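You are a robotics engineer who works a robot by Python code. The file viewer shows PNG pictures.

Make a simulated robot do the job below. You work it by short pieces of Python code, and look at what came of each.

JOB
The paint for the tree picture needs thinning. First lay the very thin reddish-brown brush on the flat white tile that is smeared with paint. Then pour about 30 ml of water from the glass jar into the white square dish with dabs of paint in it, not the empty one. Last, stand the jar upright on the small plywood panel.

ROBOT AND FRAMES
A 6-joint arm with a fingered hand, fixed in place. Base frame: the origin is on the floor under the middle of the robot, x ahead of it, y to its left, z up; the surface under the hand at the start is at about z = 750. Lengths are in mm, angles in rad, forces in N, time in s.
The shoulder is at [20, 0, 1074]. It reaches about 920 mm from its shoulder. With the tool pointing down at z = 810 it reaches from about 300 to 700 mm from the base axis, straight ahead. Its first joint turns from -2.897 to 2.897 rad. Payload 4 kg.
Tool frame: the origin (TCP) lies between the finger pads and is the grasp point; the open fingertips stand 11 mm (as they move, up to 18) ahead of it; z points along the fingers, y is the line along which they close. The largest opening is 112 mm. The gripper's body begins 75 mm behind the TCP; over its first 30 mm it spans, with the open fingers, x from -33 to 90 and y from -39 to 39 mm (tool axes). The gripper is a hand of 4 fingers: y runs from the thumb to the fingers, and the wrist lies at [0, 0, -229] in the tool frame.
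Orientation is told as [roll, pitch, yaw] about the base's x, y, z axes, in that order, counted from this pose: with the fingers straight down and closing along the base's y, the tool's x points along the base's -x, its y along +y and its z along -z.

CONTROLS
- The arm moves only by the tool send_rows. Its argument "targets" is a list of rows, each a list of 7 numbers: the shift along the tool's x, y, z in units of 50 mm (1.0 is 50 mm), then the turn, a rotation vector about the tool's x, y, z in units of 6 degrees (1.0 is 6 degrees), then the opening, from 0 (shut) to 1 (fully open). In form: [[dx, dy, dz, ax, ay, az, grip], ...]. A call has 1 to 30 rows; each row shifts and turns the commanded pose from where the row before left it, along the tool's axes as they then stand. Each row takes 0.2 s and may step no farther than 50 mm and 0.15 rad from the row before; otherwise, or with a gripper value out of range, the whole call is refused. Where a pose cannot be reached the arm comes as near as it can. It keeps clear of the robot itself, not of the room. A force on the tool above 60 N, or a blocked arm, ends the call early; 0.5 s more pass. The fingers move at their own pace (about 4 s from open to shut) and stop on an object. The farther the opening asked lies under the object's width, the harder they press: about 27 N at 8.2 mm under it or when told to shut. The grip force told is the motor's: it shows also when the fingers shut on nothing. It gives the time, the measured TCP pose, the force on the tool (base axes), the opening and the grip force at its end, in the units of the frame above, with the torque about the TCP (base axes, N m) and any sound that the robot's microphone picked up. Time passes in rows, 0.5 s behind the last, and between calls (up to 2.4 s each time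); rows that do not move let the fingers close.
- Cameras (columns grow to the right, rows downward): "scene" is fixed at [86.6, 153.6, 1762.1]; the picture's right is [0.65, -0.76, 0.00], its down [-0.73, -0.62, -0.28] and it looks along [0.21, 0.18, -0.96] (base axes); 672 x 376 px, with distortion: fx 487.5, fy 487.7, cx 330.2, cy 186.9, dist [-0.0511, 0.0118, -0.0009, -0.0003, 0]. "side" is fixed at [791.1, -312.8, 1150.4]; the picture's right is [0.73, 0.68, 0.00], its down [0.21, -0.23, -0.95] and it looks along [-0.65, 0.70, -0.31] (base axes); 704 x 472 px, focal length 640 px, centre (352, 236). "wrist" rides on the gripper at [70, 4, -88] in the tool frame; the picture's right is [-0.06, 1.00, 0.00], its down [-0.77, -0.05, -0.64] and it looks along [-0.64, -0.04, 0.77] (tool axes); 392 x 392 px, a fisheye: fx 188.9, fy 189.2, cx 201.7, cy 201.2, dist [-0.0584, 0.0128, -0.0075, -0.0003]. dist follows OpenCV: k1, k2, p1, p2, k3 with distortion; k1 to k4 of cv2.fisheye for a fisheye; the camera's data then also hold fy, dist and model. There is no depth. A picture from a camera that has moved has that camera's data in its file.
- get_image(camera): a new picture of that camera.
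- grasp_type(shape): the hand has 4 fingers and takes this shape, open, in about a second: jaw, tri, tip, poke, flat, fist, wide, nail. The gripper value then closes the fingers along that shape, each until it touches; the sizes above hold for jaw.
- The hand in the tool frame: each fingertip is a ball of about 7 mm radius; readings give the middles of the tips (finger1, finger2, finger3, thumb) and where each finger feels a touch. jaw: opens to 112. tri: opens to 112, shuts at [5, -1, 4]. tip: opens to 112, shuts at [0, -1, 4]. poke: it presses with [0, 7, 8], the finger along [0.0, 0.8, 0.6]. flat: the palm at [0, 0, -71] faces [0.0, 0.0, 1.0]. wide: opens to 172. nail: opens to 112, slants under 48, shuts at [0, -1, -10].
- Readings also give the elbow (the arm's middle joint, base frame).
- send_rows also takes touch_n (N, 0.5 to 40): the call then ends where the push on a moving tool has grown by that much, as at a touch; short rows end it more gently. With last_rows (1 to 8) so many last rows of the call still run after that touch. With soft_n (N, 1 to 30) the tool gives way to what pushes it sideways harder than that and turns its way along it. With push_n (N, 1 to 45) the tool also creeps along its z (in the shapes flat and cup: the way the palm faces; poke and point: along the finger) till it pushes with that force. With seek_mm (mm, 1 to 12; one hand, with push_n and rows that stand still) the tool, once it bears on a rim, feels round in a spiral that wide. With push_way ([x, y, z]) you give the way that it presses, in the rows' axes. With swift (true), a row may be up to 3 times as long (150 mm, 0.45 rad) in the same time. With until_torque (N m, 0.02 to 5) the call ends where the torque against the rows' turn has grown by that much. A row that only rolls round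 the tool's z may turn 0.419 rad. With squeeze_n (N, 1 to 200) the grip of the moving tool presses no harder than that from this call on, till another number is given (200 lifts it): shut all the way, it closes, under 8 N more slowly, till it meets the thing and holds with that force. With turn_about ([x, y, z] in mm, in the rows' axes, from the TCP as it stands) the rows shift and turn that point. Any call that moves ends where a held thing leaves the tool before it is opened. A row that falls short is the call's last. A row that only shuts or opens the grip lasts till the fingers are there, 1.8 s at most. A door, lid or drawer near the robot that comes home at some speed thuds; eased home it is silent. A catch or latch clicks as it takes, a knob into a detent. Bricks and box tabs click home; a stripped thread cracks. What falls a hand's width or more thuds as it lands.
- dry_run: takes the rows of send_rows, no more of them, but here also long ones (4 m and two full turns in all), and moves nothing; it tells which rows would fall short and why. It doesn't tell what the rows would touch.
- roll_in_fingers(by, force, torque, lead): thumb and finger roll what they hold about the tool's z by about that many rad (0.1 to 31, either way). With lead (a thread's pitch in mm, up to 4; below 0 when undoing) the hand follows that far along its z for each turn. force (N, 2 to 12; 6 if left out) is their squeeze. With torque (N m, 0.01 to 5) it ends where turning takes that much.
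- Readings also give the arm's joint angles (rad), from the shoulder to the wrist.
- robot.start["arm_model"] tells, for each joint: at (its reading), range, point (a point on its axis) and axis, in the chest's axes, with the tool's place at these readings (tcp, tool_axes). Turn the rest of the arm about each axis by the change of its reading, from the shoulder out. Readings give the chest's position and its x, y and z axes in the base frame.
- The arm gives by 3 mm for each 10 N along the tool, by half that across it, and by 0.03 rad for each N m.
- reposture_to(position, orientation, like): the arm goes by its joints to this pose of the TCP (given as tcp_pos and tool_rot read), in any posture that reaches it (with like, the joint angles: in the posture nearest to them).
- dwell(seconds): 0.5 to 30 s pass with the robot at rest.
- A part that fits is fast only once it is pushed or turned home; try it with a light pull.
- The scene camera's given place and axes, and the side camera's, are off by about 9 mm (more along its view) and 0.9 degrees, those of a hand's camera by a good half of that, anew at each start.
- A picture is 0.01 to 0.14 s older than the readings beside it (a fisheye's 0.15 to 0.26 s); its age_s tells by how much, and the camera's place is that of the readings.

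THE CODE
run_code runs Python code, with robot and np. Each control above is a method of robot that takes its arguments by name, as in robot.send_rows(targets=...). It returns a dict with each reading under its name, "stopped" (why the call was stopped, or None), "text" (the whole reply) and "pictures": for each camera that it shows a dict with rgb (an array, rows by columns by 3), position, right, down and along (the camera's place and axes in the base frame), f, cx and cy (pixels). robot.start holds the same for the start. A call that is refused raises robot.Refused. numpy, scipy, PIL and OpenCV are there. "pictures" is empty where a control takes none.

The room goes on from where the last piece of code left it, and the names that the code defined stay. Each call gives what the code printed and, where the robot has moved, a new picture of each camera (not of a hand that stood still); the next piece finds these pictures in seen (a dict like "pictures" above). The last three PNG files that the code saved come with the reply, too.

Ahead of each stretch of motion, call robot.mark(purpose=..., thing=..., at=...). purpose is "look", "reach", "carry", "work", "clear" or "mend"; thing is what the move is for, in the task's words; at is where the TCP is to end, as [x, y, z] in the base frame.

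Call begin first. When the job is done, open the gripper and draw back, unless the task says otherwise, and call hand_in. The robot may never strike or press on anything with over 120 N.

Request:
begin()

```text
The code runs in /workdir/runs/start0.
clock: 0.0
tcp_pos: [305.7, 365.4, 1108.5]
tool_rot: [0.0, 0.001, 0.002]
contact_force: [0.2, 0.2, 0.1]
wrist_torque: [0.02, 0.01, 0.02]
finger_gap: 111.9
grip_force: 0.1
shape: jaw
fingertips: [[18.8, 61.6, 5.3], [-0.2, 61.7, 4.8], [-18.9, 61.7, 4.9], [-0.1, -64.0, 3.0]]
joint angles: [-0.908, 0.363, 0.0, 1.621, 0.0, 1.159, -0.663]
elbow: [128.7, 134.7, 1422.2]
chest position: [-0.1, 0.1, 1074.4]
chest axes: [[1.0, 0.0, 0.0], [0.0, 1.0, 0.0], [0.0, 0.0, 1.0]]
at 0 s; pictures: scene, wrist, side
```

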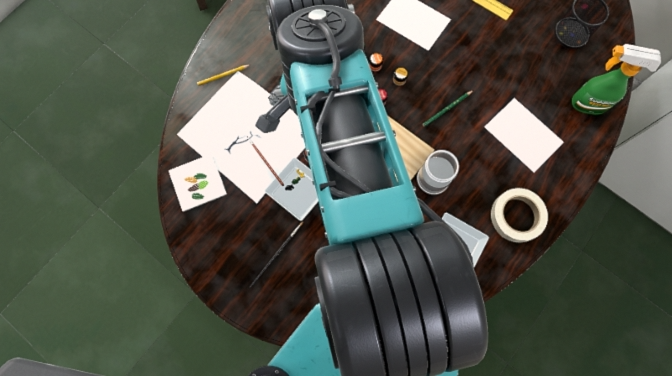

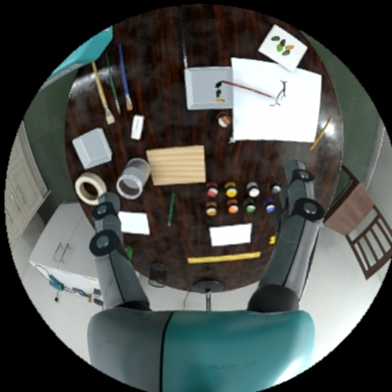

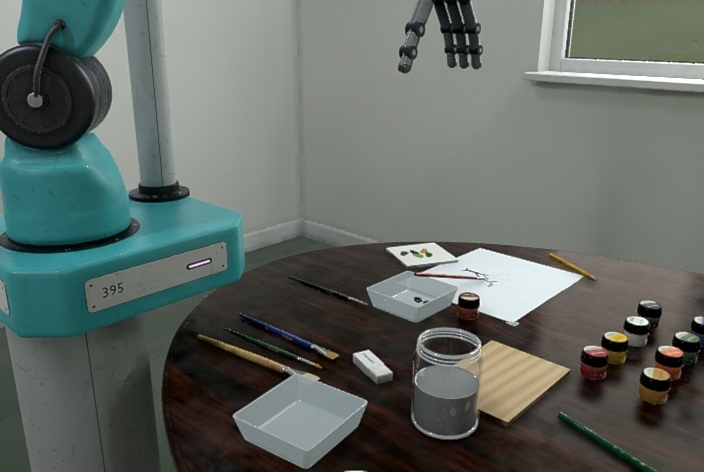

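```python
from PIL import Image
import cv2
S=robot.start
print(S.keys())
for k,v in S.items():
    if k!='pictures': print(k,v)
for c,p in S['pictures'].items():
    print(c,{k:v for k,v in p.items() if k!='rgb'})
def crop(p,box,s,name):
    im=Image.fromarray(p['rgb']).crop(box); im=im.resize((int(im.width*s),int(im.height*s)),Image.LANCZOS); im.save(name)
P0=S['pictures']
crop(P0['scene'],(150,60,500,300),4,'a.png')
crop(P0['side'],(340,220,620,460),5,'b.png')
crop(P0['wrist'],(100,10,340,220),5,'c.png')
```

```text
dict_keys(['stopped', 'text', 'clock', 'tcp_pos', 'tool_rot', 'contact_force', 'wrist_torque', 'finger_gap', 'grip_force', 'shape', 'fingertips', 'joint angles', 'elbow', 'chest position', 'chest axes', 'pictures', 'arm_model'])
stopped None
text clock: 0.0
tcp_pos: [305.7, 365.4, 1108.5]
tool_rot: [0.0, 0.001, 0.002]
contact_force: [0.2, 0.2, 0.1]
wrist_torque: [0.02, 0.01, 0.02]
finger_gap: 111.9
grip_force: 0.1
shape: jaw
fingertips: [[18.8, 61.6, 5.3], [-0.2, 61.7, 4.8], [-18.9, 61.7, 4.9], [-0.1, -64.0, 3.0]]
joint angles: [-0.908, 0.363, 0.0, 1.621, 0.0, 1.159, -0.663]
elbow: [128.7, 134.7, 1422.2]
chest position: [-0.1, 0.1, 1074.4]
chest axes: [[1.0, 0.0, 0.0], [0.0, 1.0, 0.0], [0.0, 0.0, 1.0]]
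clock 0.0
tcp_pos [305.7, 365.4, 1108.5]
tool_rot [0.0, 0.001, 0.002]
contact_force [0.2, 0.2, 0.1]
wrist_torque [0.02, 0.01, 0.02]
finger_gap 111.9
grip_force 0.1
shape jaw
fingertips [[18.8, 61.6, 5.3], [-0.2, 61.7, 4.8], [-18.9, 61.7, 4.9], [-0.1, -64.0, 3.0]]
joint angles [-0.908, 0.363, 0.0, 1.621, 0.0, 1.159, -0.663]
elbow [128.7, 134.7, 1422.2]
chest position [-0.1, 0.1, 1074.4]
chest axes [[1.0, 0.0, 0.0], [0.0, 1.0, 0.0], [0.0, 0.0, 1.0]]
arm_model {'at': [-0.90722, 0.36233, 0.0, 1.62089, -0.00017, 1.15838, -0.66357], 'range': [[-2.86234, 2.86234], [-1.46608, 2.05949], [0.0, 0.0], [0.03491, 2.56563], [-1.46608, 1.46608], [-2.00713, 2.00713], [-3.00197, 3.00197]], 'point': [[20.0, 0.0, -164.7], [20.0, 0.0, 0.0], [45.4, 32.5, 109.0], [126.3, 136.0, 350.0], [261.8, 309.3, 294.4], [305.6, 365.4, 263.3], [305.6, 365.4, 193.3]], 'axis': [[0.0, 0.0, -1.0], [-0.7878, 0.6159, 0.0], [0.0, 0.0, 0.0], [-0.7878, 0.6159, 0.0], [-0.2469, -0.3158, -0.9162], [-0.7879, 0.6159, 0.0], [0.0, 0.0001, -1.0]], 'slides': [False, False, False, False, False, False, False], 'tcp': [305.6, 365.4, 34.6], 'tool_axes': [[-1.0, 0.0, 0.0], [0.0, 1.0, 0.0001], [0.0, 0.0001, -1.0]]}
scene {'position': array([  86.6,  153.6, 1762.1]), 'right': array([ 0.6471, -0.7624,  0.    ]), 'down': array([-0.732 , -0.6213, -0.2797]), 'along': array([ 0.2132,  0.181 , -0.9601]), 'f': 487.5, 'cx': 330.2, 'cy': 186.9, 'fy': 487.7, 'dist': array([-0.0511,  0.0118, -0.0009, -0.0003,  0.    ]), 'model': 'radial', 'age_s': 0.07}
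wrist {'position': array([ 236.8,  368.5, 1197.8]), 'right': array([6.450e-02, 9.979e-01, 5.000e-04]), 'down': array([ 0.7652, -0.0498,  0.6419]), 'along': array([ 0.6405, -0.0411, -0.7668]), 'f': 188.9, 'cx': 201.7, 'cy': 201.2, 'fy': 189.2, 'dist': array([-0.0584,  0.0128, -0.0075, -0.0003]), 'model': 'fisheye', 'age_s': 0.245}
side {'position': array([ 791.1, -312.8, 1150.4]), 'right': array([0.7348, 0.6783, 0.    ]), 'down': array([ 0.2095, -0.2269, -0.9511]), 'along': array([-0.6452,  0.6988, -0.3088]), 'f': 640.5, 'cx': 352.0, 'cy': 236.0, 'age_s': 0.08}
at 0 s; pictures: a.png, b.png, c.png
```

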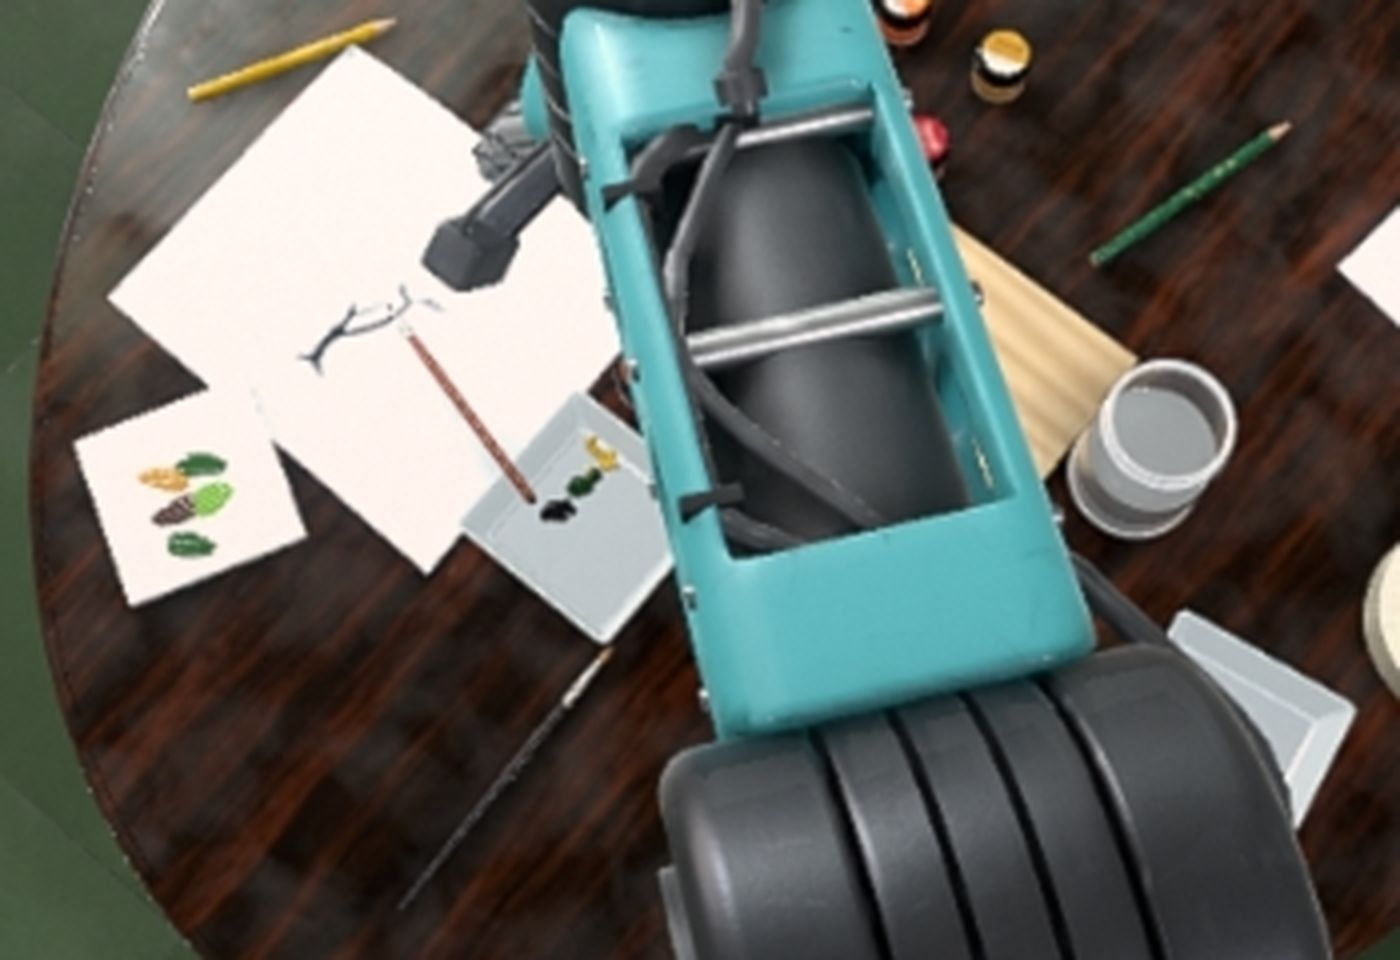

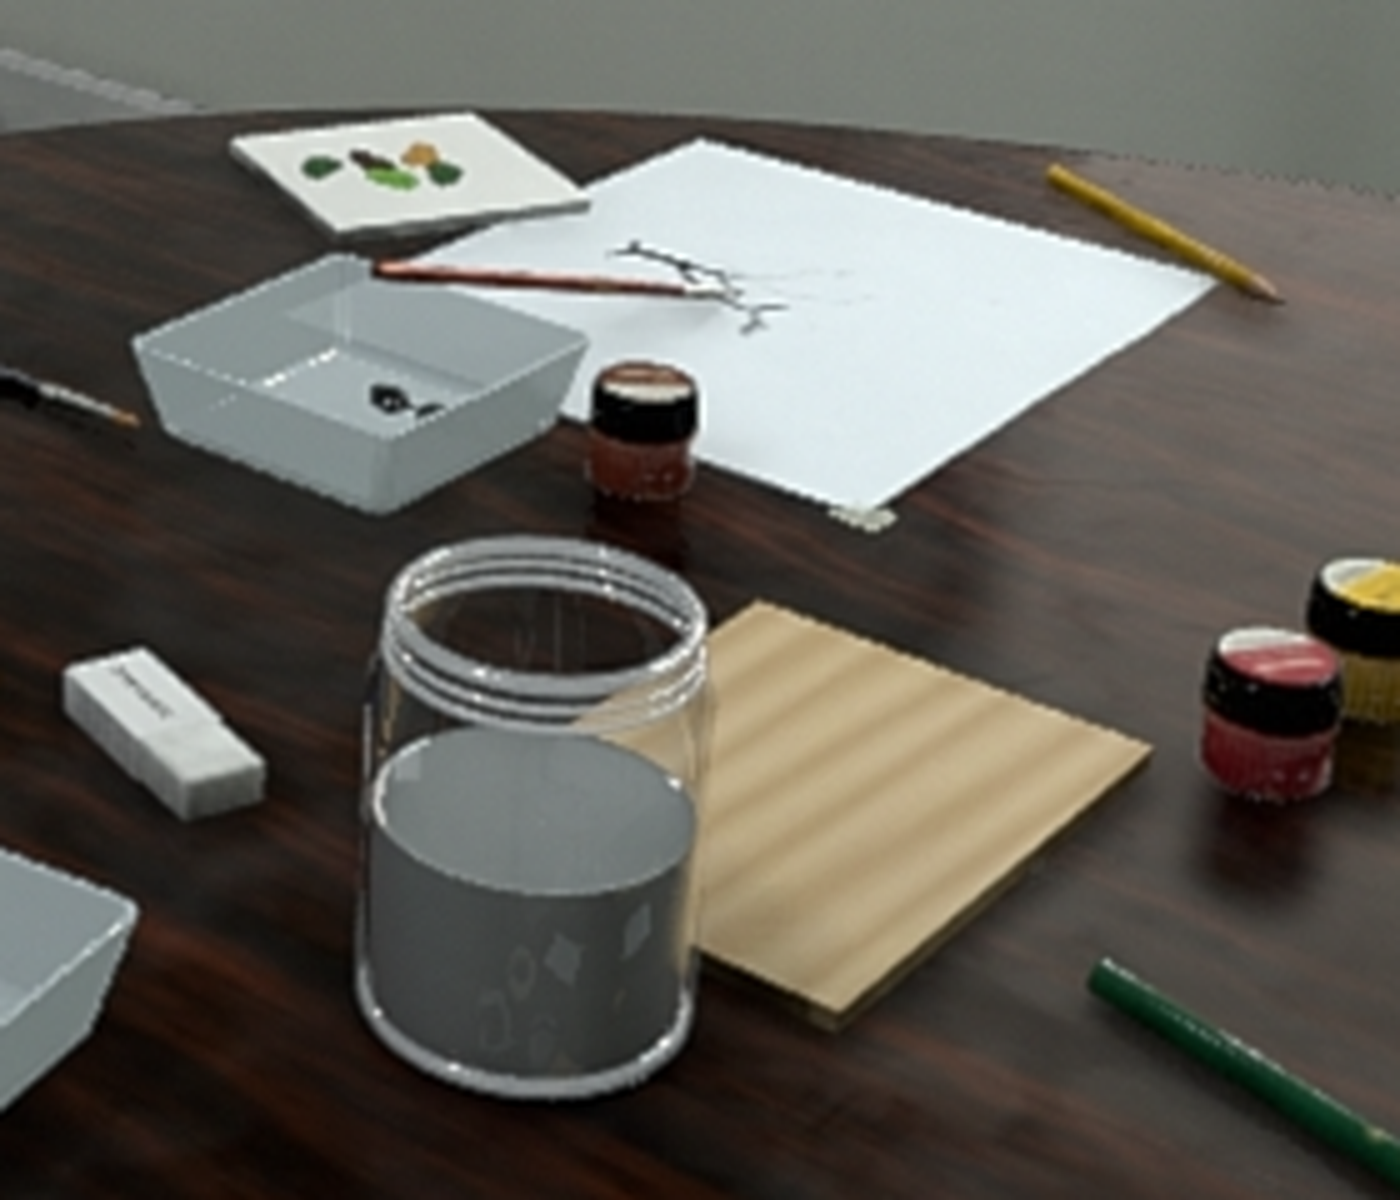

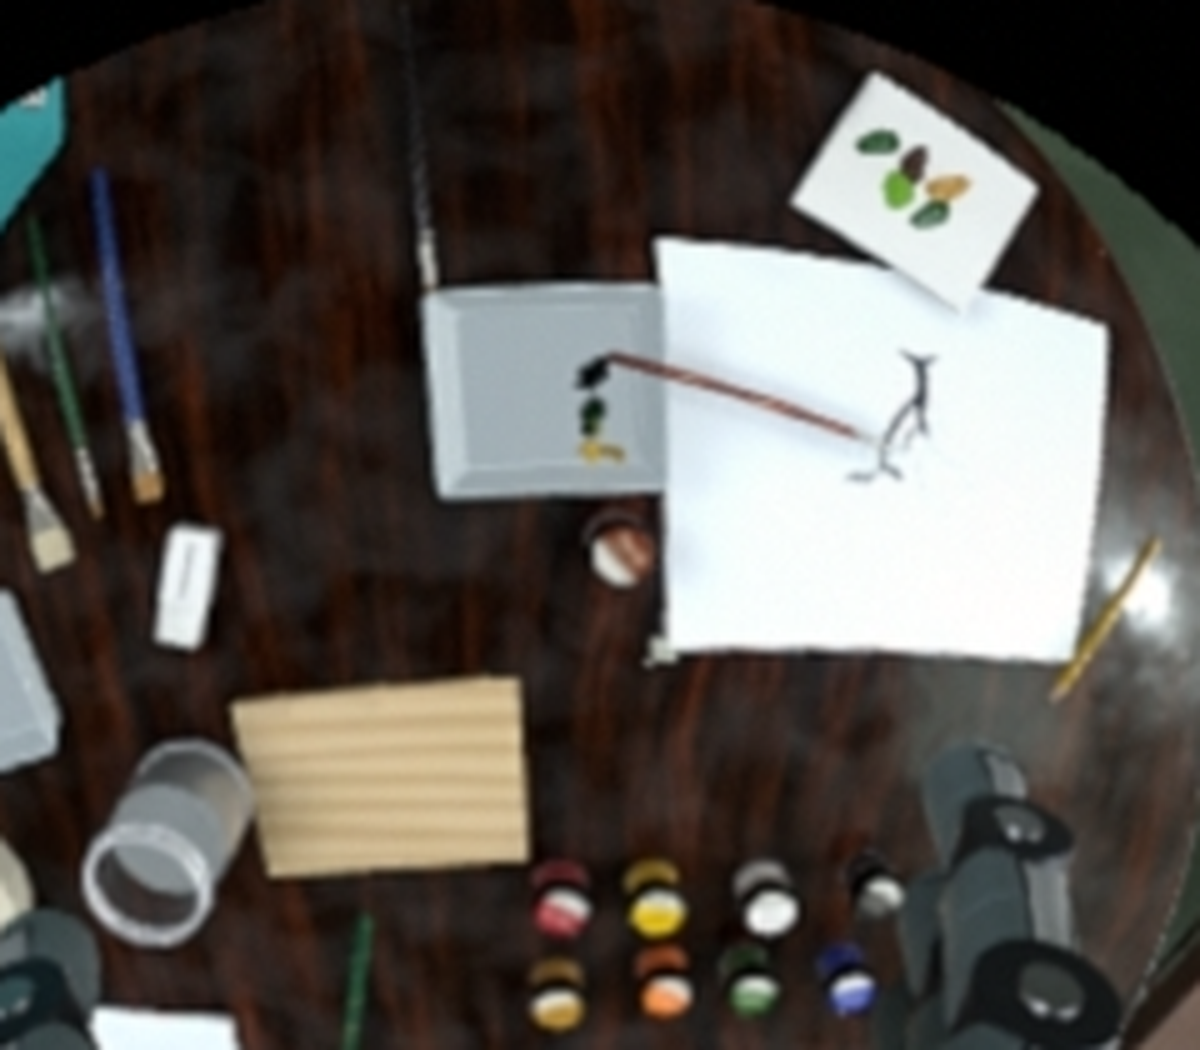

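```python
from scipy.spatial.transform import Rotation as Rot
from scipy.optimize import least_squares
from PIL import ImageDraw
def camR(p):
    M=np.array([p['right'],p['down'],p['along']],float).T
    u,s,vt=np.linalg.svd(M); return u@vt
def proj(p,X):
    X=np.atleast_2d(np.array(X,float)); c=(X-p['position'])@camR(p)
    fx=p['f'];fy=p.get('fy',fx); m=p.get('model')
    if m=='fisheye':
        r=np.hypot(c[:,0],c[:,1]); th=np.arctan2(r,c[:,2]); k=p['dist']
        td=th*(1+k[0]*th**2+k[1]*th**4+k[2]*th**6+k[3]*th**8)
        x=c[:,0]/np.maximum(r,1e-9)*td; y=c[:,1]/np.maximum(r,1e-9)*td
    else:
        x=c[:,0]/c[:,2]; y=c[:,1]/c[:,2]
        if m=='radial':
            k1,k2,p1,p2,k3=p['dist']; r2=x*x+y*y; g=1+k1*r2+k2*r2**2+k3*r2**3
            x,y=x*g+2*p1*x*y+p2*(r2+2*x*x), y*g+p1*(r2+2*y*y)+2*p2*x*y
    return np.stack([fx*x+p['cx'],fy*y+p['cy']],1)
def ray(p,uv):
    fx=p['f'];fy=p.get('fy',fx); m=p.get('model')
    x=(uv[0]-p['cx'])/fx; y=(uv[1]-p['cy'])/fy
    if m=='fisheye':
        td=np.hypot(x,y); th=td;k=p['dist']
        for i in range(50): th=td/(1+k[0]*th**2+k[1]*th**4+k[2]*th**6+k[3]*th**8)
        d=np.array([x/td*np.sin(th),y/td*np.sin(th),np.cos(th)])
    else:
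        if m=='radial':
            x,y=cv2.undistortPoints(np.array([[[x,y]]],float),np.eye(3),np.array(p['dist']))[0,0]
        d=np.array([x,y,1.]); d/=np.linalg.norm(d)
    return camR(p)@d
def onz(p,uv,z):
    d=ray(p,uv); return p['position']+d*(z-p['position'][2])/d[2]
def tri(obs):
    A=np.zeros((3,3));b=np.zeros(3)
    for p,uv in obs:
        d=ray(p,uv);M=np.eye(3)-np.outer(d,d);A+=M;b+=M@p['position']
    X=np.linalg.solve(A,b)
    r=least_squares(lambda X:np.concatenate([proj(p,X)[0]-uv for p,uv in obs]),X)
    return r.x,r.fun
def avg(cam,n=6):
    ims=[robot.get_image(camera=cam)['pictures'][cam] for i in range(n)]
    p=dict(ims[-1]); p['rgb']=np.mean([i['rgb'] for i in ims],0).round().astype(np.uint8); return p
def gcrop(p,box,s,name,step=10,pts=None,gamma=1.0):
    a=p['rgb']
    if gamma!=1: a=(255*(a/255.)**gamma).astype(np.uint8)
    im=Image.fromarray(a).crop(box); im=im.resize((int(im.width*s),int(im.height*s)),Image.BICUBIC)
    d=ImageDraw.Draw(im)
    if step:
      for x in range((box[0]//step+1)*step,box[2],step):
        d.line([((x-box[0])*s,0),((x-box[0])*s,8)],fill=(255,0,255)); d.text(((x-box[0])*s-8,9),str(x),fill=(255,0,255))
      for y in range((box[1]//step+1)*step,box[3],step):
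        d.line([(0,(y-box[1])*s),(8,(y-box[1])*s)],fill=(255,0,255)); d.text((10,(y-box[1])*s-5),str(y),fill=(255,0,255))
    if pts is not None:
        for u,v in pts:
            X=(u-box[0])*s;Y=(v-box[1])*s; d.ellipse([X-1.5,Y-1.5,X+1.5,Y+1.5],fill=(255,0,0))
    im.save(name)
np.set_printoptions(precision=2,suppress=True,linewidth=150)
A0={c:avg(c,4) for c in ['scene','side','wrist']}
print(np.abs(A0['side']['rgb'].astype(float)-P0['side']['rgb']).mean())
gcrop(A0['scene'],(360,0,672,280),4,'a.png',20)
gcrop(A0['side'],(180,250,460,472),5,'b.png',20)
gcrop(A0['wrist'],(60,100,300,280),6,'c.png',20)
```

```text
0.6581619960195172
at 0 s; pictures: a.png, b.png, c.png
```

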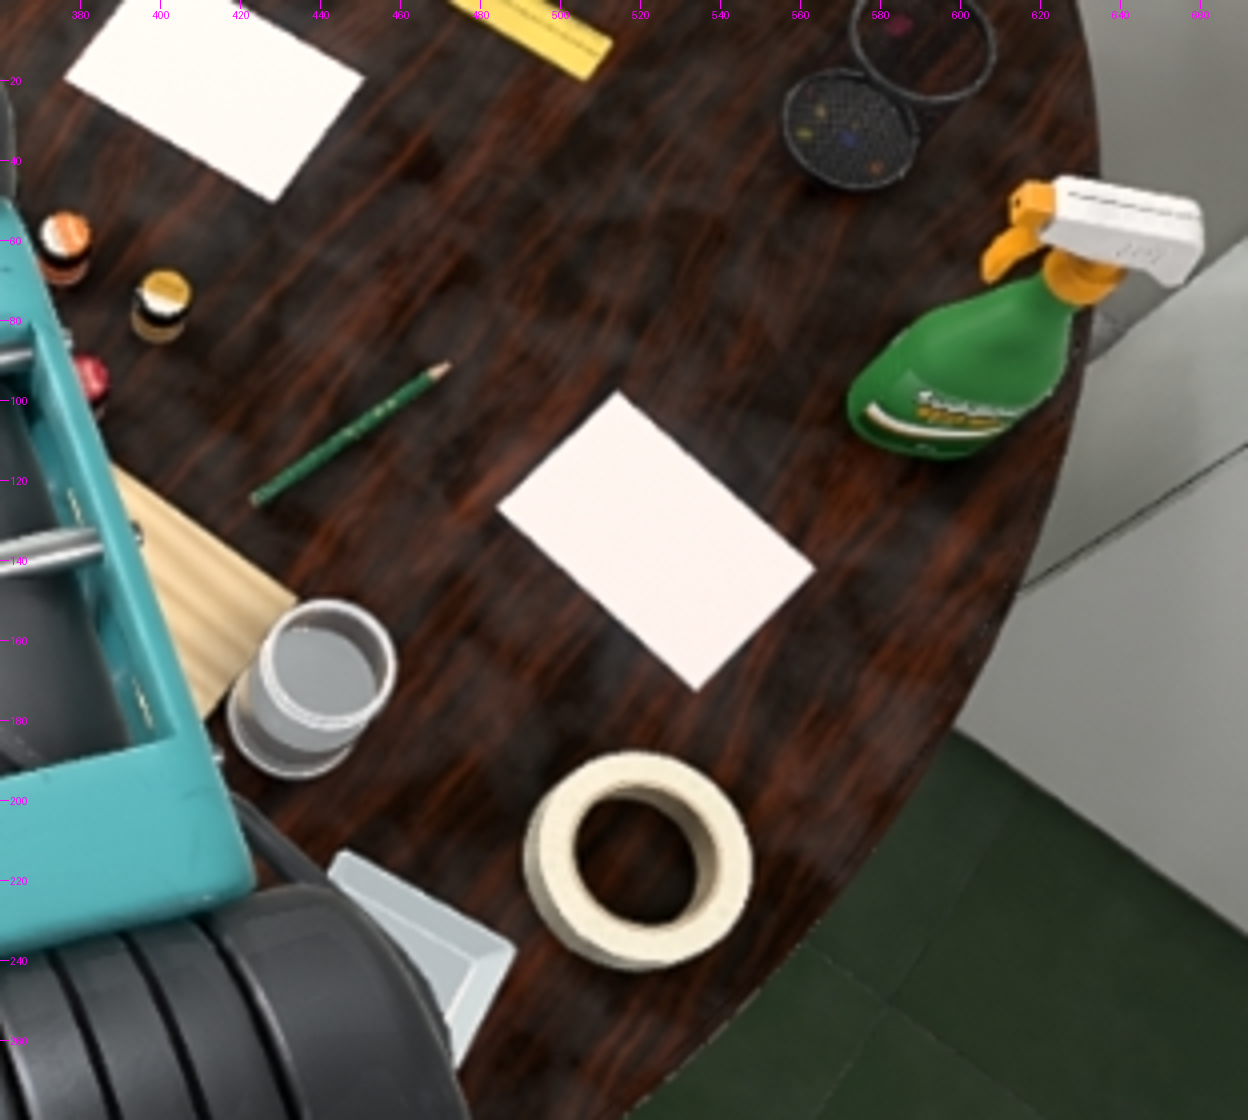

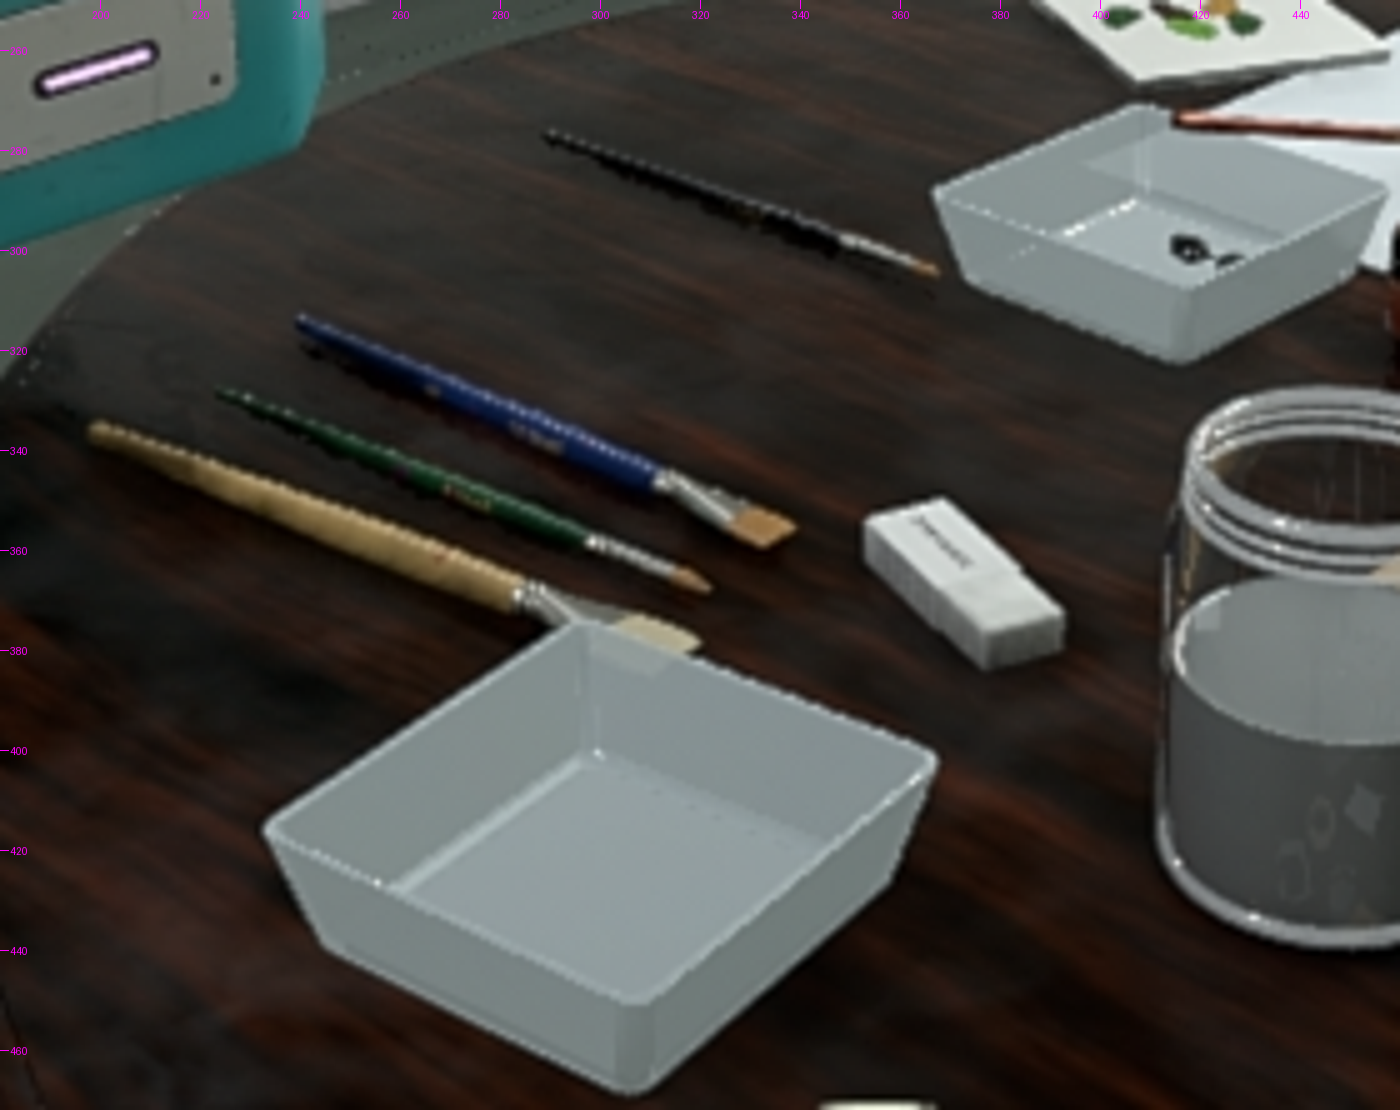

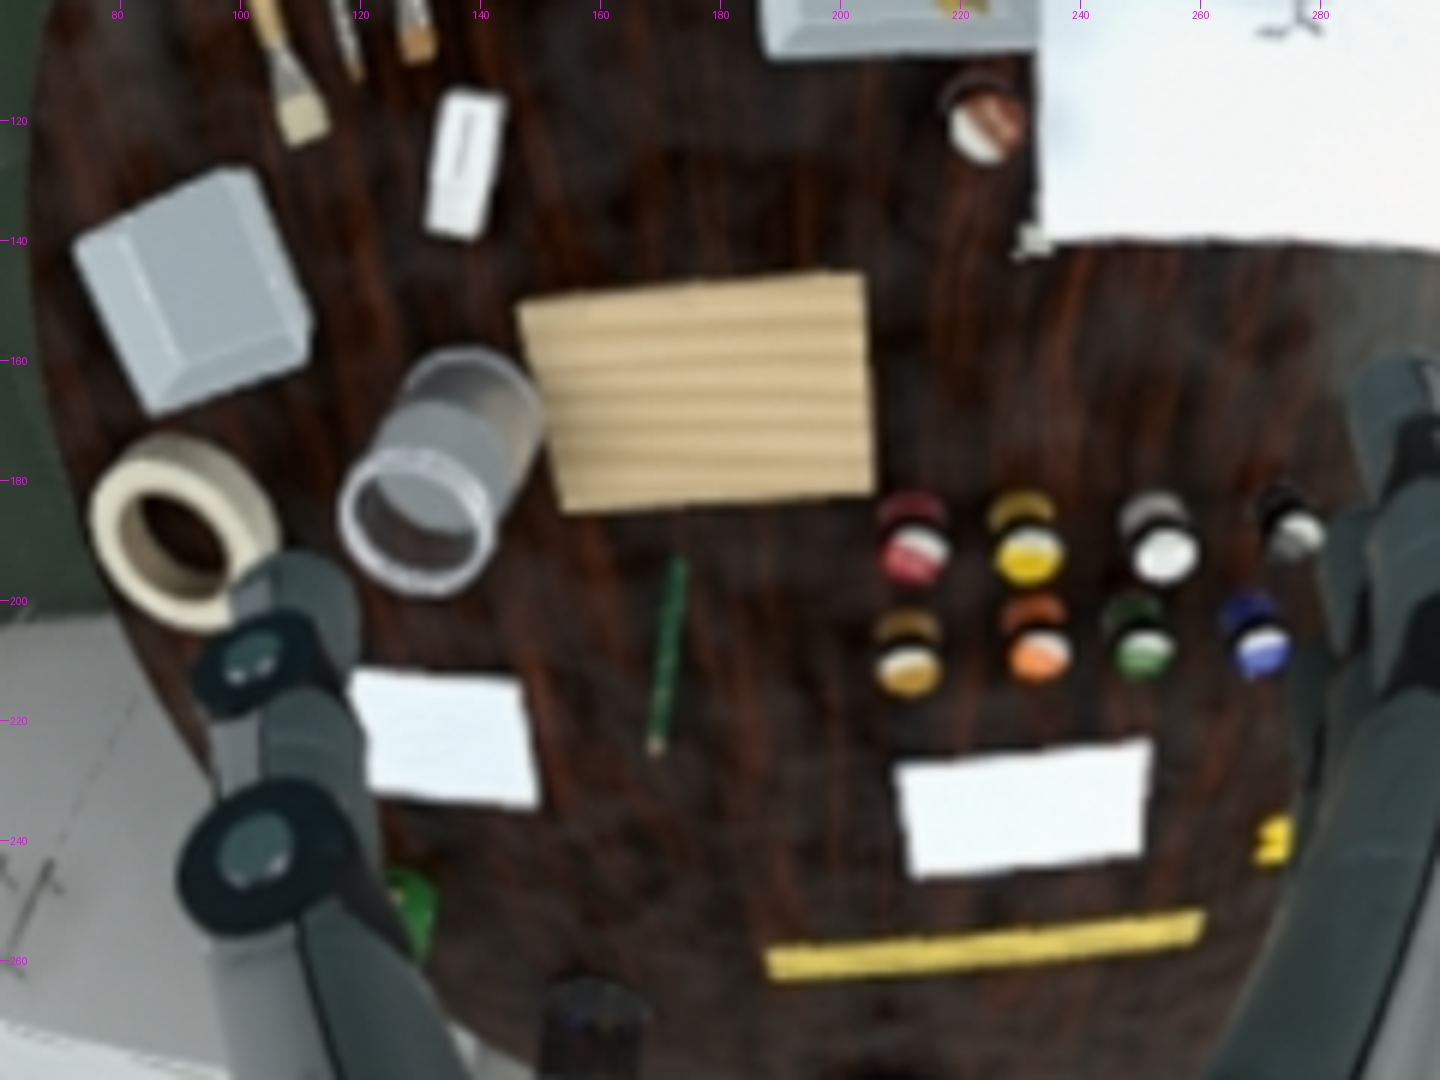

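```python
def C(box,s): return lambda x,y: np.array([box[0]+x/s,box[1]+y/s])
sc=C((150,60),4); sd=C((340,220),5); wr=C((100,10),5); sc2=C((360,0),4); sd2=C((180,250),5); wr2=C((60,100),6)
R0=np.diag([-1.,1,-1])
def toolR(rot): return Rot.from_euler('xyz',rot).as_matrix()@R0
VIEW={'scene':dict(p=P0['scene'],cam='scene'),'side':dict(p=P0['side'],cam='side'),'w0':dict(p=P0['wrist'],cam='wrist')}
OBS={
'papA':dict(scene=sc(428,575),w0=wr(655,238)),
'papB':dict(scene=sc(107,298),w0=wr(1108,325),side=sd(700,138)),
'papC':dict(scene=sc(353,44),w0=wr(1075,660),side=sd(1218,285)),
'papD':dict(w0=wr(665,652),side=sd(866,518)),
'T1':dict(scene=sc(133,606),w0=wr(875,70),side=sd(231,141)),
'T2':dict(scene=sc(74,441),w0=wr(1038,187),side=sd(472,113)),
'T3':dict(w0=wr(962,313),side=sd(590,200)),
'T4':dict(scene=sc(308,537),w0=wr(791,204),side=sd(338,231)),
'sg1':dict(scene=sc(191,545),w0=wr(878,142),side=sd(322,167)),
'sg2':dict(scene=sc(202,465),w0=wr(930,214),side=sd(444,174)),
'sor':dict(scene=sc(163,479),w0=wr(947,187),side=sd(421,154)),
'slg':dict(scene=sc(213,498),w0=wr(899,190),side=sd(391,178)),
'D1':dict(scene=sc(603,643),w0=wr(422,293),side=sd(132,342)),
'D2':dict(scene=sc(459,524),w0=wr(662,283),side=sd(338,254)),
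'D3':dict(scene=sc(580,390),w0=wr(664,492),side=sd(590,338)),
'D4':dict(w0=wr(438,499),side=sd(385,437)),
'ype':dict(scene=sc(190,95),w0=wr(1156,540),side=sd(1050,173)),
'ypt':dict(scene=sc(398,21),w0=wr(1053,702),side=sd(1285,302)),
'bbt':dict(scene=sc(611,650),side=sd(138,421)),
'gpe':dict(scene=sc(1094,263),w0=wr(365,915),side=sd(1098,975)),
'gpt':dict(scene=sc2(452,364),w0=wr2(654,757)),
'P1':dict(w0=wr(520,678),side=sd(757,600)),
'P2':dict(w0=wr(528,860),side=sd(1153,748)),
'P3':dict(w0=wr(270,878),side=sd(836,1013),scene=sc(1138,360)),
'rbe':dict(scene=sc(532,501),w0=wr(610,356),side=sd(376,268)),
'rbf':dict(scene=sc(411,337),w0=wr(862,435),side=sd(685,291)),
'c11':dict(scene=sc2(64,78),w0=wr2(1151,739)),
'c12':dict(scene=sc2(274,202),w0=wr2(895,766)),
'c13':dict(scene=sc2(365,77),w0=wr2(913,879)),
'c21':dict(scene=sc2(497,508),w0=wr2(520,680)),
'c22':dict(scene=sc2(618,390),w0=wr2(540,807)),
'c23':dict(scene=sc2(697,691),w0=wr2(351,669)),
'E1':dict(scene=sc2(343,850),side=sd2(939,760),w0=wr2(308,360)),
'E2':dict(scene=sc2(517,947),side=sd2(634,1003),w0=wr2(152,415)),
'E3':dict(side=sd2(263,828),w0=wr2(72,245)),
'dab':dict(scene=sc(557,511),w0=wr(593,374),side=sd(391,399)),
'blt':dict(w0=wr(149,487),side=sd2(762,527)),
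'grt':dict(w0=wr(99,519),side=sd2(712,589)),
'ble':dict(w0=wr(98,170),side=sd2(297,320)),
}
FLAT=['papA','papB','papC','papD','c11','c12','c13','c21','c22','c23']
KNOWN={}
ZT=[750,3]
def corr(p,x):
    R=camR(p); q=dict(p); R2=R@Rot.from_rotvec(x[3:6]).as_matrix()
    q['position']=p['position']+R@x[:3]; q['right'],q['down'],q['along']=R2.T; return q
def BA(verbose=True):
    global CX,PT,zt
    names=[n for n in OBS if n not in KNOWN]
    X0=np.array([tri([(VIEW[v]['p'],uv) for v,uv in OBS[n].items()])[0] for n in names])
    cams=['scene','side','wrist']
    def f(x):
        cx={c:x[6*i:6*i+6] for i,c in enumerate(cams)}; z=x[18]; X=dict(zip(names,x[19:].reshape(-1,3))); X.update(KNOWN)
        r=[]
        for v,d in VIEW.items():
            ns=[n for n in OBS if v in OBS[n]]
            if ns: r.append(((proj(corr(d['p'],cx[d['cam']]),[X[n] for n in ns])-np.array([OBS[n][v] for n in ns]))/0.5).ravel())
        for c in cams:
            k=0.55 if c=='wrist' else 1
            r.append(cx[c]/(k*np.array([5,5,8,.009,.009,.009])))
        r.append([(X[n][2]-z)/0.4 for n in FLAT]); r.append([(z-ZT[0])/ZT[1]])
        return np.concatenate(r)
    s=least_squares(f,np.r_[np.zeros(18),750,X0.ravel()],loss='soft_l1',f_scale=2,x_scale='jac')
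    CX={c:s.x[6*i:6*i+6] for i,c in enumerate(cams)}; zt=s.x[18]; PT=dict(zip(names,s.x[19:].reshape(-1,3))); PT.update(KNOWN)
    print('cost',s.cost,'zt',zt)
    for c in cams: print(c,CX[c][:3],np.degrees(CX[c][3:]))
    if verbose:
        for n in OBS: print(n,PT[n],{v:np.round(proj(corr(VIEW[v]['p'],CX[VIEW[v]['cam']]),PT[n])[0]-uv,1).tolist() for v,uv in OBS[n].items()})
BA()
tips=np.array(S['tcp_pos'])+np.array(S['fingertips'])@toolR(S['tool_rot']).T
gcrop(A0['side'],(380,0,500,90),10,'a.png',10,pts=proj(corr(P0['side'],CX['side']),tips))
gcrop(A0['wrist'],(70,140,340,290),5,'b.png',10,pts=proj(corr(P0['wrist'],CX['wrist']),tips),gamma=.6)
```

```text
cost 63.1217419043125 zt 751.3913238920704
scene [ 0.56 -3.69  5.41] [0.05 0.58 1.31]
side [ -0.36  -0.   -11.93] [-0.53 -0.05 -0.77]
wrist [ 0.12 -2.21 -0.38] [ 0.21  0.1  -0.18]
papA [194.77 436.36 751.39] {'scene': [0.0, 0.0], 'w0': [0.0, -0.0]}
papB [201.14 681.12 751.45] {'scene': [-0.1, 0.1], 'w0': [0.0, 0.2], 'side': [-0.1, 0.2]}
papC [405.02 680.47 751.34] {'scene': [-0.3, 0.2], 'w0': [-0.6, 0.1], 'side': [0.2, -0.3]}
papD [409.96 437.12 751.45] {'w0': [0.0, -0.1], 'side': [0.0, 0.1]}
T1 [ 82.73 546.66 754.78] {'scene': [-0.3, -0.1], 'w0': [-0.3, 0.3], 'side': [-0.1, -0.0]}
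T2 [129.28 634.45 755.66] {'scene': [0.0, 0.1], 'w0': [0.0, -0.1], 'side': [0.1, -0.0]}
T3 [215.7  586.27 756.12] {'w0': [-0.1, -0.1], 'side': [0.1, -0.0]}
T4 [170.44 499.44 755.66] {'scene': [0.1, -0.4], 'w0': [-0.0, -0.3], 'side': [-0.1, 0.1]}
sg1 [127.24 544.75 756.28] {'scene': [0.0, -0.2], 'w0': [0.0, -0.1], 'side': [-0.1, 0.1]}
sg2 [163.42 570.24 756.41] {'scene': [0.1, 0.0], 'w0': [0.1, -0.1], 'side': [0.0, 0.0]}
sor [144.64 581.14 756.39] {'scene': [0.3, -0.0], 'w0': [0.4, -0.2], 'side': [-0.1, 0.1]}
slg [153.24 553.   756.85] {'scene': [-0.1, 0.0], 'w0': [-0.3, -0.2], 'side': [0.3, -0.0]}
D1 [221.34 334.68 780.08] {'scene': [0.1, 0.0], 'w0': [0.6, 0.4], 'side': [-0.4, -0.1]}
D2 [221.35 433.78 780.19] {'scene': [-0.3, 0.5], 'w0': [-0.0, 0.8], 'side': [0.0, -0.1]}
D3 [318.5  431.86 781.06] {'scene': [0.1, 0.2], 'w0': [-0.1, -0.3], 'side': [0.3, -0.1]}
D4 [317.86 332.46 781.37] {'w0': [-0.1, -0.1], 'side': [0.1, -0.0]}
ype [320.31 727.11 756.9 ] {'scene': [0.2, 0.5], 'w0': [0.5, -0.1], 'side': [0.3, -0.1]}
ypt [431.86 668.61 755.74] {'scene': [-0.3, -0.2], 'w0': [-0.3, 0.3], 'side': [-0.2, 0.1]}
bbt [224.87 334.46 755.54] {'scene': [-0.1, -0.4], 'side': [-0.3, 0.1]}
gpe [562.55 264.84 757.08] {'scene': [0.3, -0.2], 'w0': [0.3, -0.1], 'side': [-0.2, 0.0]}
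gpt [702.27 226.83 759.29] {'scene': [-0.0, -0.0], 'w0': [-0.0, -0.0]}
P1 [419.29 362.91 757.13] {'w0': [-0.1, -0.1], 'side': [0.1, -0.0]}
P2 [529.71 361.61 758.3 ] {'w0': [0.0, 0.0], 'side': [-0.0, 0.0]}
P3 [529.96 212.11 758.23] {'w0': [-0.0, -0.4], 'side': [0.1, -0.1], 'scene': [0.2, -0.0]}
rbe [254.3 409.5 791.5] {'scene': [0.0, -0.1], 'w0': [0.1, 0.1], 'side': [-0.2, 0.0]}
rbf [289.37 531.51 758.56] {'scene': [-0.3, -0.3], 'w0': [-0.5, -0.0], 'side': [-0.0, 0.0]}
c11 [717.26 516.31 751.37] {'scene': [-0.1, 0.1], 'w0': [-0.0, 0.4]}
c12 [727.73 367.48 751.39] {'scene': [0.2, 0.5], 'w0': [0.8, 0.3]}
c13 [834.52 375.17 751.43] {'scene': [0.4, 0.0], 'w0': [0.5, -0.5]}
c21 [648.04 157.37 751.36] {'scene': [-0.2, 0.2], 'w0': [-0.0, 0.5]}
c22 [754.39 143.06 751.42] {'scene': [0.2, 0.1], 'w0': [0.4, -0.1]}
c23 [629.66  12.03 751.34] {'scene': [-0.1, -0.8], 'w0': [-9.7, -0.4]}
E1 [422.15 113.3  780.35] {'scene': [-0.2, 0.1], 'side': [0.1, 0.0], 'w0': [-0.4, -0.0]}
E2 [436.05  13.84 781.92] {'scene': [0.0, 0.2], 'side': [0.2, 0.0], 'w0': [-0.2, -0.1]}
E3 [340.97   1.48 780.31] {'side': [-0.2, -0.1], 'w0': [0.6, 0.3]}
dab [265.17 405.52 752.71] {'scene': [0.1, -0.1], 'w0': [0.2, 0.1], 'side': [-0.2, 0.0]}
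blt [295.15 189.72 754.91] {'w0': [-0.2, -0.1], 'side': [0.1, 0.0]}
grt [307.1  160.   754.49] {'w0': [0.2, 0.1], 'side': [-0.1, -0.0]}
ble [114.13 183.31 753.85] {'w0': [-0.3, -0.3], 'side': [0.2, 0.1]}
at 0 s; pictures: a.png, b.png
```

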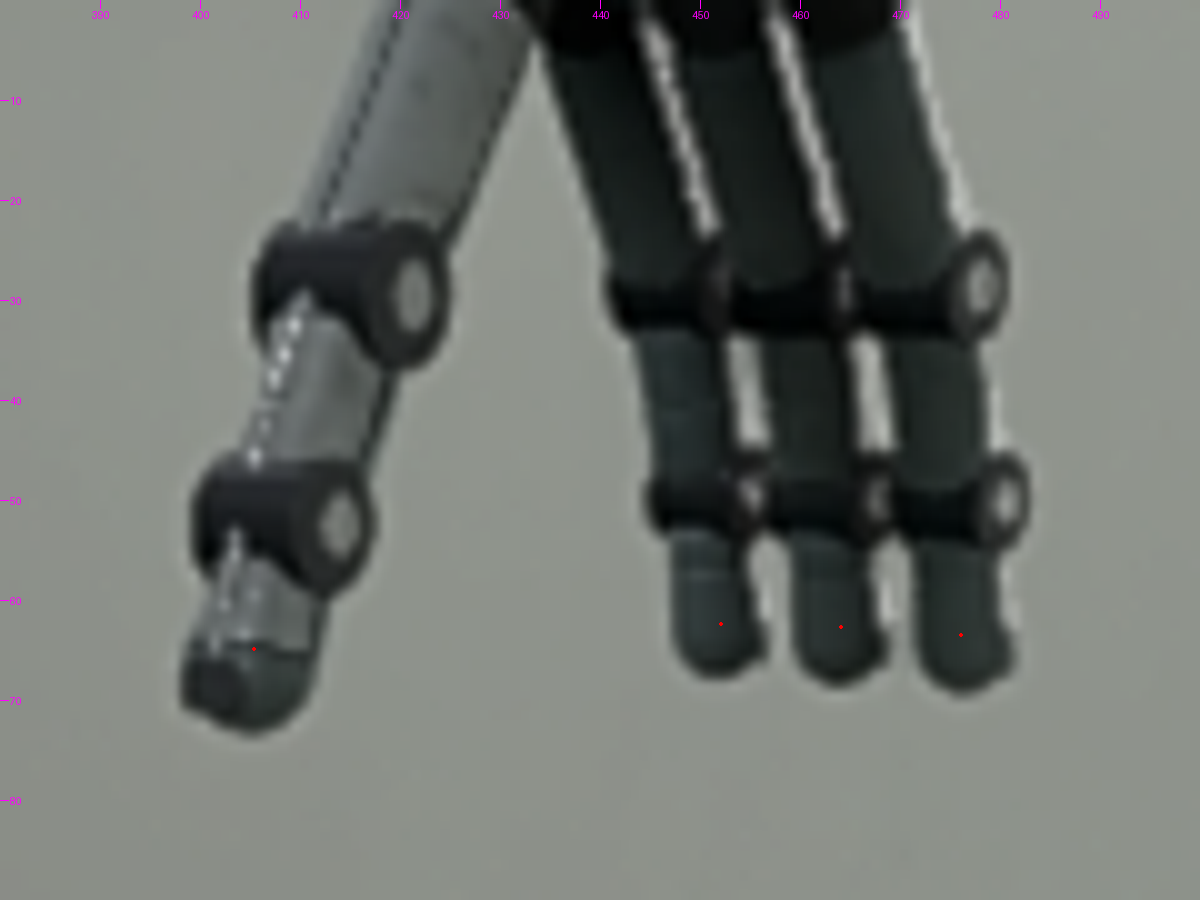

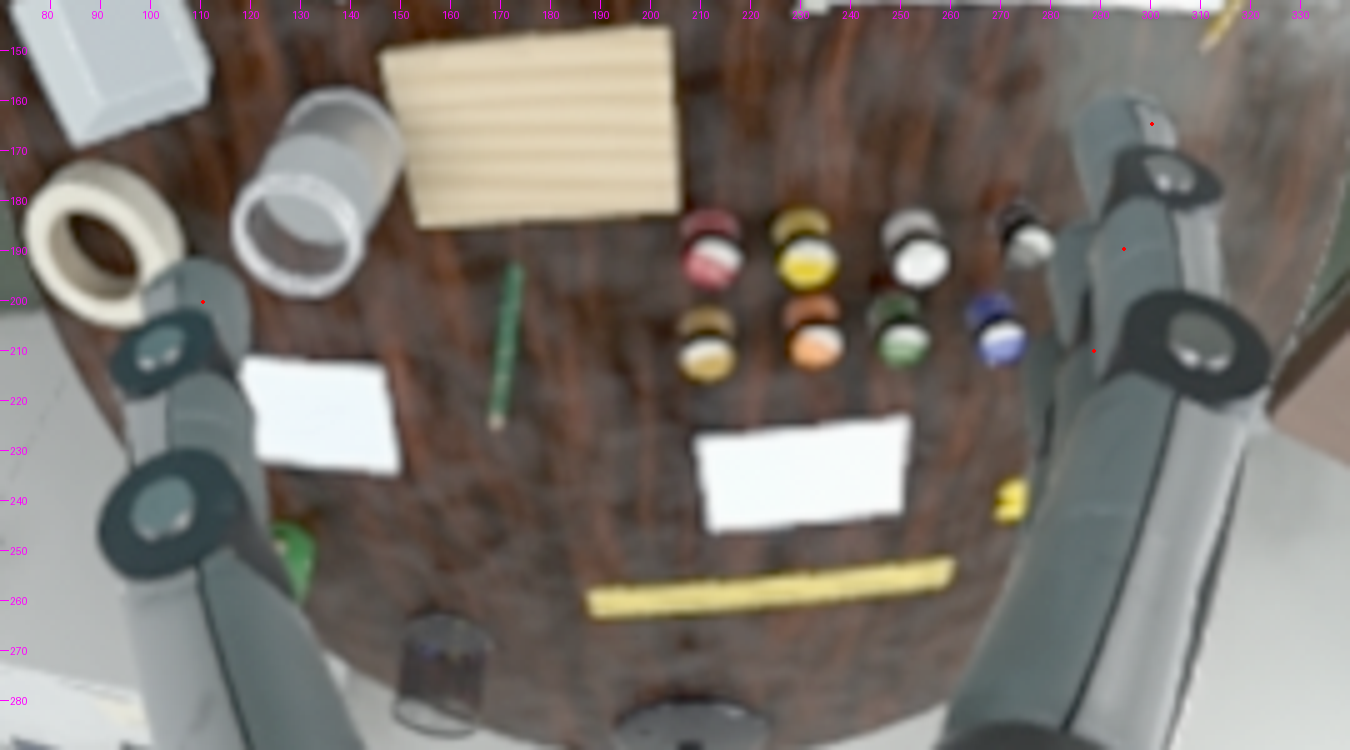

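```python
OBS.pop('c23');FLAT.remove('c23')
OBS['f1']=dict(side=np.array([451.8,63.0]),w0=np.array([294.8,167.7]));OBS['f2']=dict(side=np.array([463.7,63.8]));OBS['f3']=dict(side=np.array([476.1,64.3]));OBS['th']=dict(side=np.array([405.0,67.0]),w0=np.array([109.5,201.5]))
KNOWN.update(dict(zip(['f1','f2','f3','th'],tips)))
BA()
def V(v): return corr(VIEW[v]['p'],CX[VIEW[v]['cam']])
print(tri([(V('scene'),sc2(328,664)),(V('side'),sd(546,612)),(V('w0'),wr2(418,526))]))
gcrop(A0['side'],(400,320,500,450),9,'a.png',10)
gcrop(A0['scene'],(405,140,470,205),14,'b.png',10)
gcrop(A0['side'],(400,255,510,300),12,'c.png',10)
```

```text
cost 29.823629647665342 zt 750.8006116054645
scene [-0.99 -3.99  1.3 ] [-0.01  0.46  1.23]
side [  1.7   -1.63 -12.24] [-0.52 -0.22 -0.61]
wrist [ 2.54 -3.2  -3.57] [ 0.3   0.16 -0.32]
papA [191.11 438.97 750.8 ] {'scene': [0.0, 0.0], 'w0': [0.0, 0.0]}
papB [196.98 684.9  750.86] {'scene': [-0.1, 0.1], 'w0': [0.0, 0.2], 'side': [-0.0, 0.2]}
papC [401.79 684.37 750.69] {'scene': [-0.2, 0.2], 'w0': [-0.7, 0.1], 'side': [0.2, -0.6]}
papD [407.19 440.16 750.85] {'w0': [0.0, -0.1], 'side': [0.0, 0.1]}
T1 [ 78.42 549.4  754.91] {'scene': [-0.3, -0.1], 'w0': [-0.3, 0.4], 'side': [-0.1, -0.0]}
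T2 [124.92 637.77 755.42] {'scene': [0.0, 0.1], 'w0': [0.1, -0.0], 'side': [0.0, -0.0]}
T3 [211.77 589.61 755.71] {'w0': [-0.1, -0.1], 'side': [0.1, -0.0]}
T4 [166.58 502.17 755.65] {'scene': [0.1, -0.4], 'w0': [-0.0, -0.3], 'side': [-0.2, 0.1]}
sg1 [123.1  547.59 756.28] {'scene': [0.0, -0.2], 'w0': [0.0, -0.1], 'side': [-0.2, 0.1]}
sg2 [159.36 573.31 756.24] {'scene': [0.1, 0.0], 'w0': [0.2, -0.1], 'side': [-0.0, 0.0]}
sor [140.49 584.22 756.24] {'scene': [0.3, -0.0], 'w0': [0.4, -0.2], 'side': [-0.1, 0.1]}
slg [149.18 555.96 756.76] {'scene': [-0.1, 0.0], 'w0': [-0.3, -0.2], 'side': [0.3, -0.0]}
D1 [218.07 336.85 780.41] {'scene': [0.1, -0.0], 'w0': [0.6, 0.4], 'side': [-0.5, -0.0]}
D2 [217.91 436.36 780.28] {'scene': [-0.3, 0.4], 'w0': [-0.0, 0.8], 'side': [-0.0, -0.1]}
D3 [315.44 434.66 780.87] {'scene': [0.1, 0.1], 'w0': [-0.1, -0.2], 'side': [0.3, -0.1]}
D4 [315.02 334.88 781.43] {'w0': [-0.1, -0.1], 'side': [0.1, -0.0]}
ype [316.59 731.44 755.88] {'scene': [0.2, 0.6], 'w0': [0.5, -0.1], 'side': [0.3, -0.1]}
ypt [428.77 672.85 754.57] {'scene': [-0.3, -0.1], 'w0': [-0.4, 0.3], 'side': [-0.1, 0.0]}
bbt [221.55 336.63 755.75] {'scene': [-0.1, -0.5], 'side': [-0.3, 0.1]}
gpe [560.72 267.43 756.46] {'scene': [0.3, -0.3], 'w0': [0.3, -0.2], 'side': [-0.1, 0.0]}
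gpt [700.95 229.58 758.6 ] {'scene': [-0.0, -0.1], 'w0': [-0.1, -0.1]}
P1 [416.72 365.63 756.71] {'w0': [-0.1, -0.1], 'side': [0.1, -0.0]}
P2 [527.6  364.56 757.57] {'w0': [-0.0, -0.0], 'side': [0.0, -0.0]}
P3 [528.08 214.45 757.8 ] {'w0': [-0.1, -0.5], 'side': [0.1, -0.1], 'scene': [0.2, -0.1]}
rbe [251.05 412.06 791.59] {'scene': [0.0, -0.1], 'w0': [0.1, 0.1], 'side': [-0.2, 0.0]}
rbf [285.93 534.71 758.11] {'scene': [-0.3, -0.3], 'w0': [-0.5, -0.0], 'side': [-0.0, 0.0]}
c11 [715.27 520.15 750.78] {'scene': [-0.2, 0.1], 'w0': [-0.1, 0.4]}
c12 [726.08 370.75 750.8 ] {'scene': [0.2, 0.4], 'w0': [0.7, 0.3]}
c13 [833.04 378.67 750.84] {'scene': [0.3, -0.0], 'w0': [0.4, -0.6]}
c21 [646.61 159.74 750.77] {'scene': [-0.2, 0.1], 'w0': [-0.1, 0.4]}
c22 [753.23 145.6  750.83] {'scene': [0.1, 0.1], 'w0': [0.3, -0.2]}
E1 [420.03 115.1  780.52] {'scene': [-0.2, -0.0], 'side': [0.1, 0.0], 'w0': [-0.5, -0.1]}
E2 [434.11  15.34 782.2 ] {'scene': [0.0, 0.1], 'side': [0.1, 0.0], 'w0': [-0.3, -0.1]}
E3 [338.78   2.68 780.99] {'side': [-0.1, -0.1], 'w0': [0.5, 0.2]}
dab [261.87 408.06 752.62] {'scene': [0.1, -0.1], 'w0': [0.2, 0.1], 'side': [-0.2, 0.0]}
blt [292.41 191.5  755.24] {'w0': [-0.2, -0.2], 'side': [0.1, 0.0]}
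grt [304.46 161.7  754.83] {'w0': [0.1, 0.1], 'side': [-0.1, -0.0]}
ble [110.78 184.66 754.75] {'w0': [-0.4, -0.3], 'side': [0.2, 0.1]}
f1 [ 286.77  426.96 1103.22] {'side': [0.2, 0.5], 'w0': [0.1, -0.3]}
f2 [ 305.77  427.1  1103.7 ] {'side': [0.2, -0.0]}
f3 [ 324.47  427.14 1103.58] {'side': [-0.2, 0.3]}
th [ 305.92  301.4  1105.5 ] {'side': [0.0, -0.6], 'w0': [-0.0, 0.3]}
(array([472.41, 179.7 , 844.34]), array([-0.37, -0.7 , -0.23,  0.16, -0.49,  0.09]))
at 0 s; pictures: a.png, b.png, c.png
```

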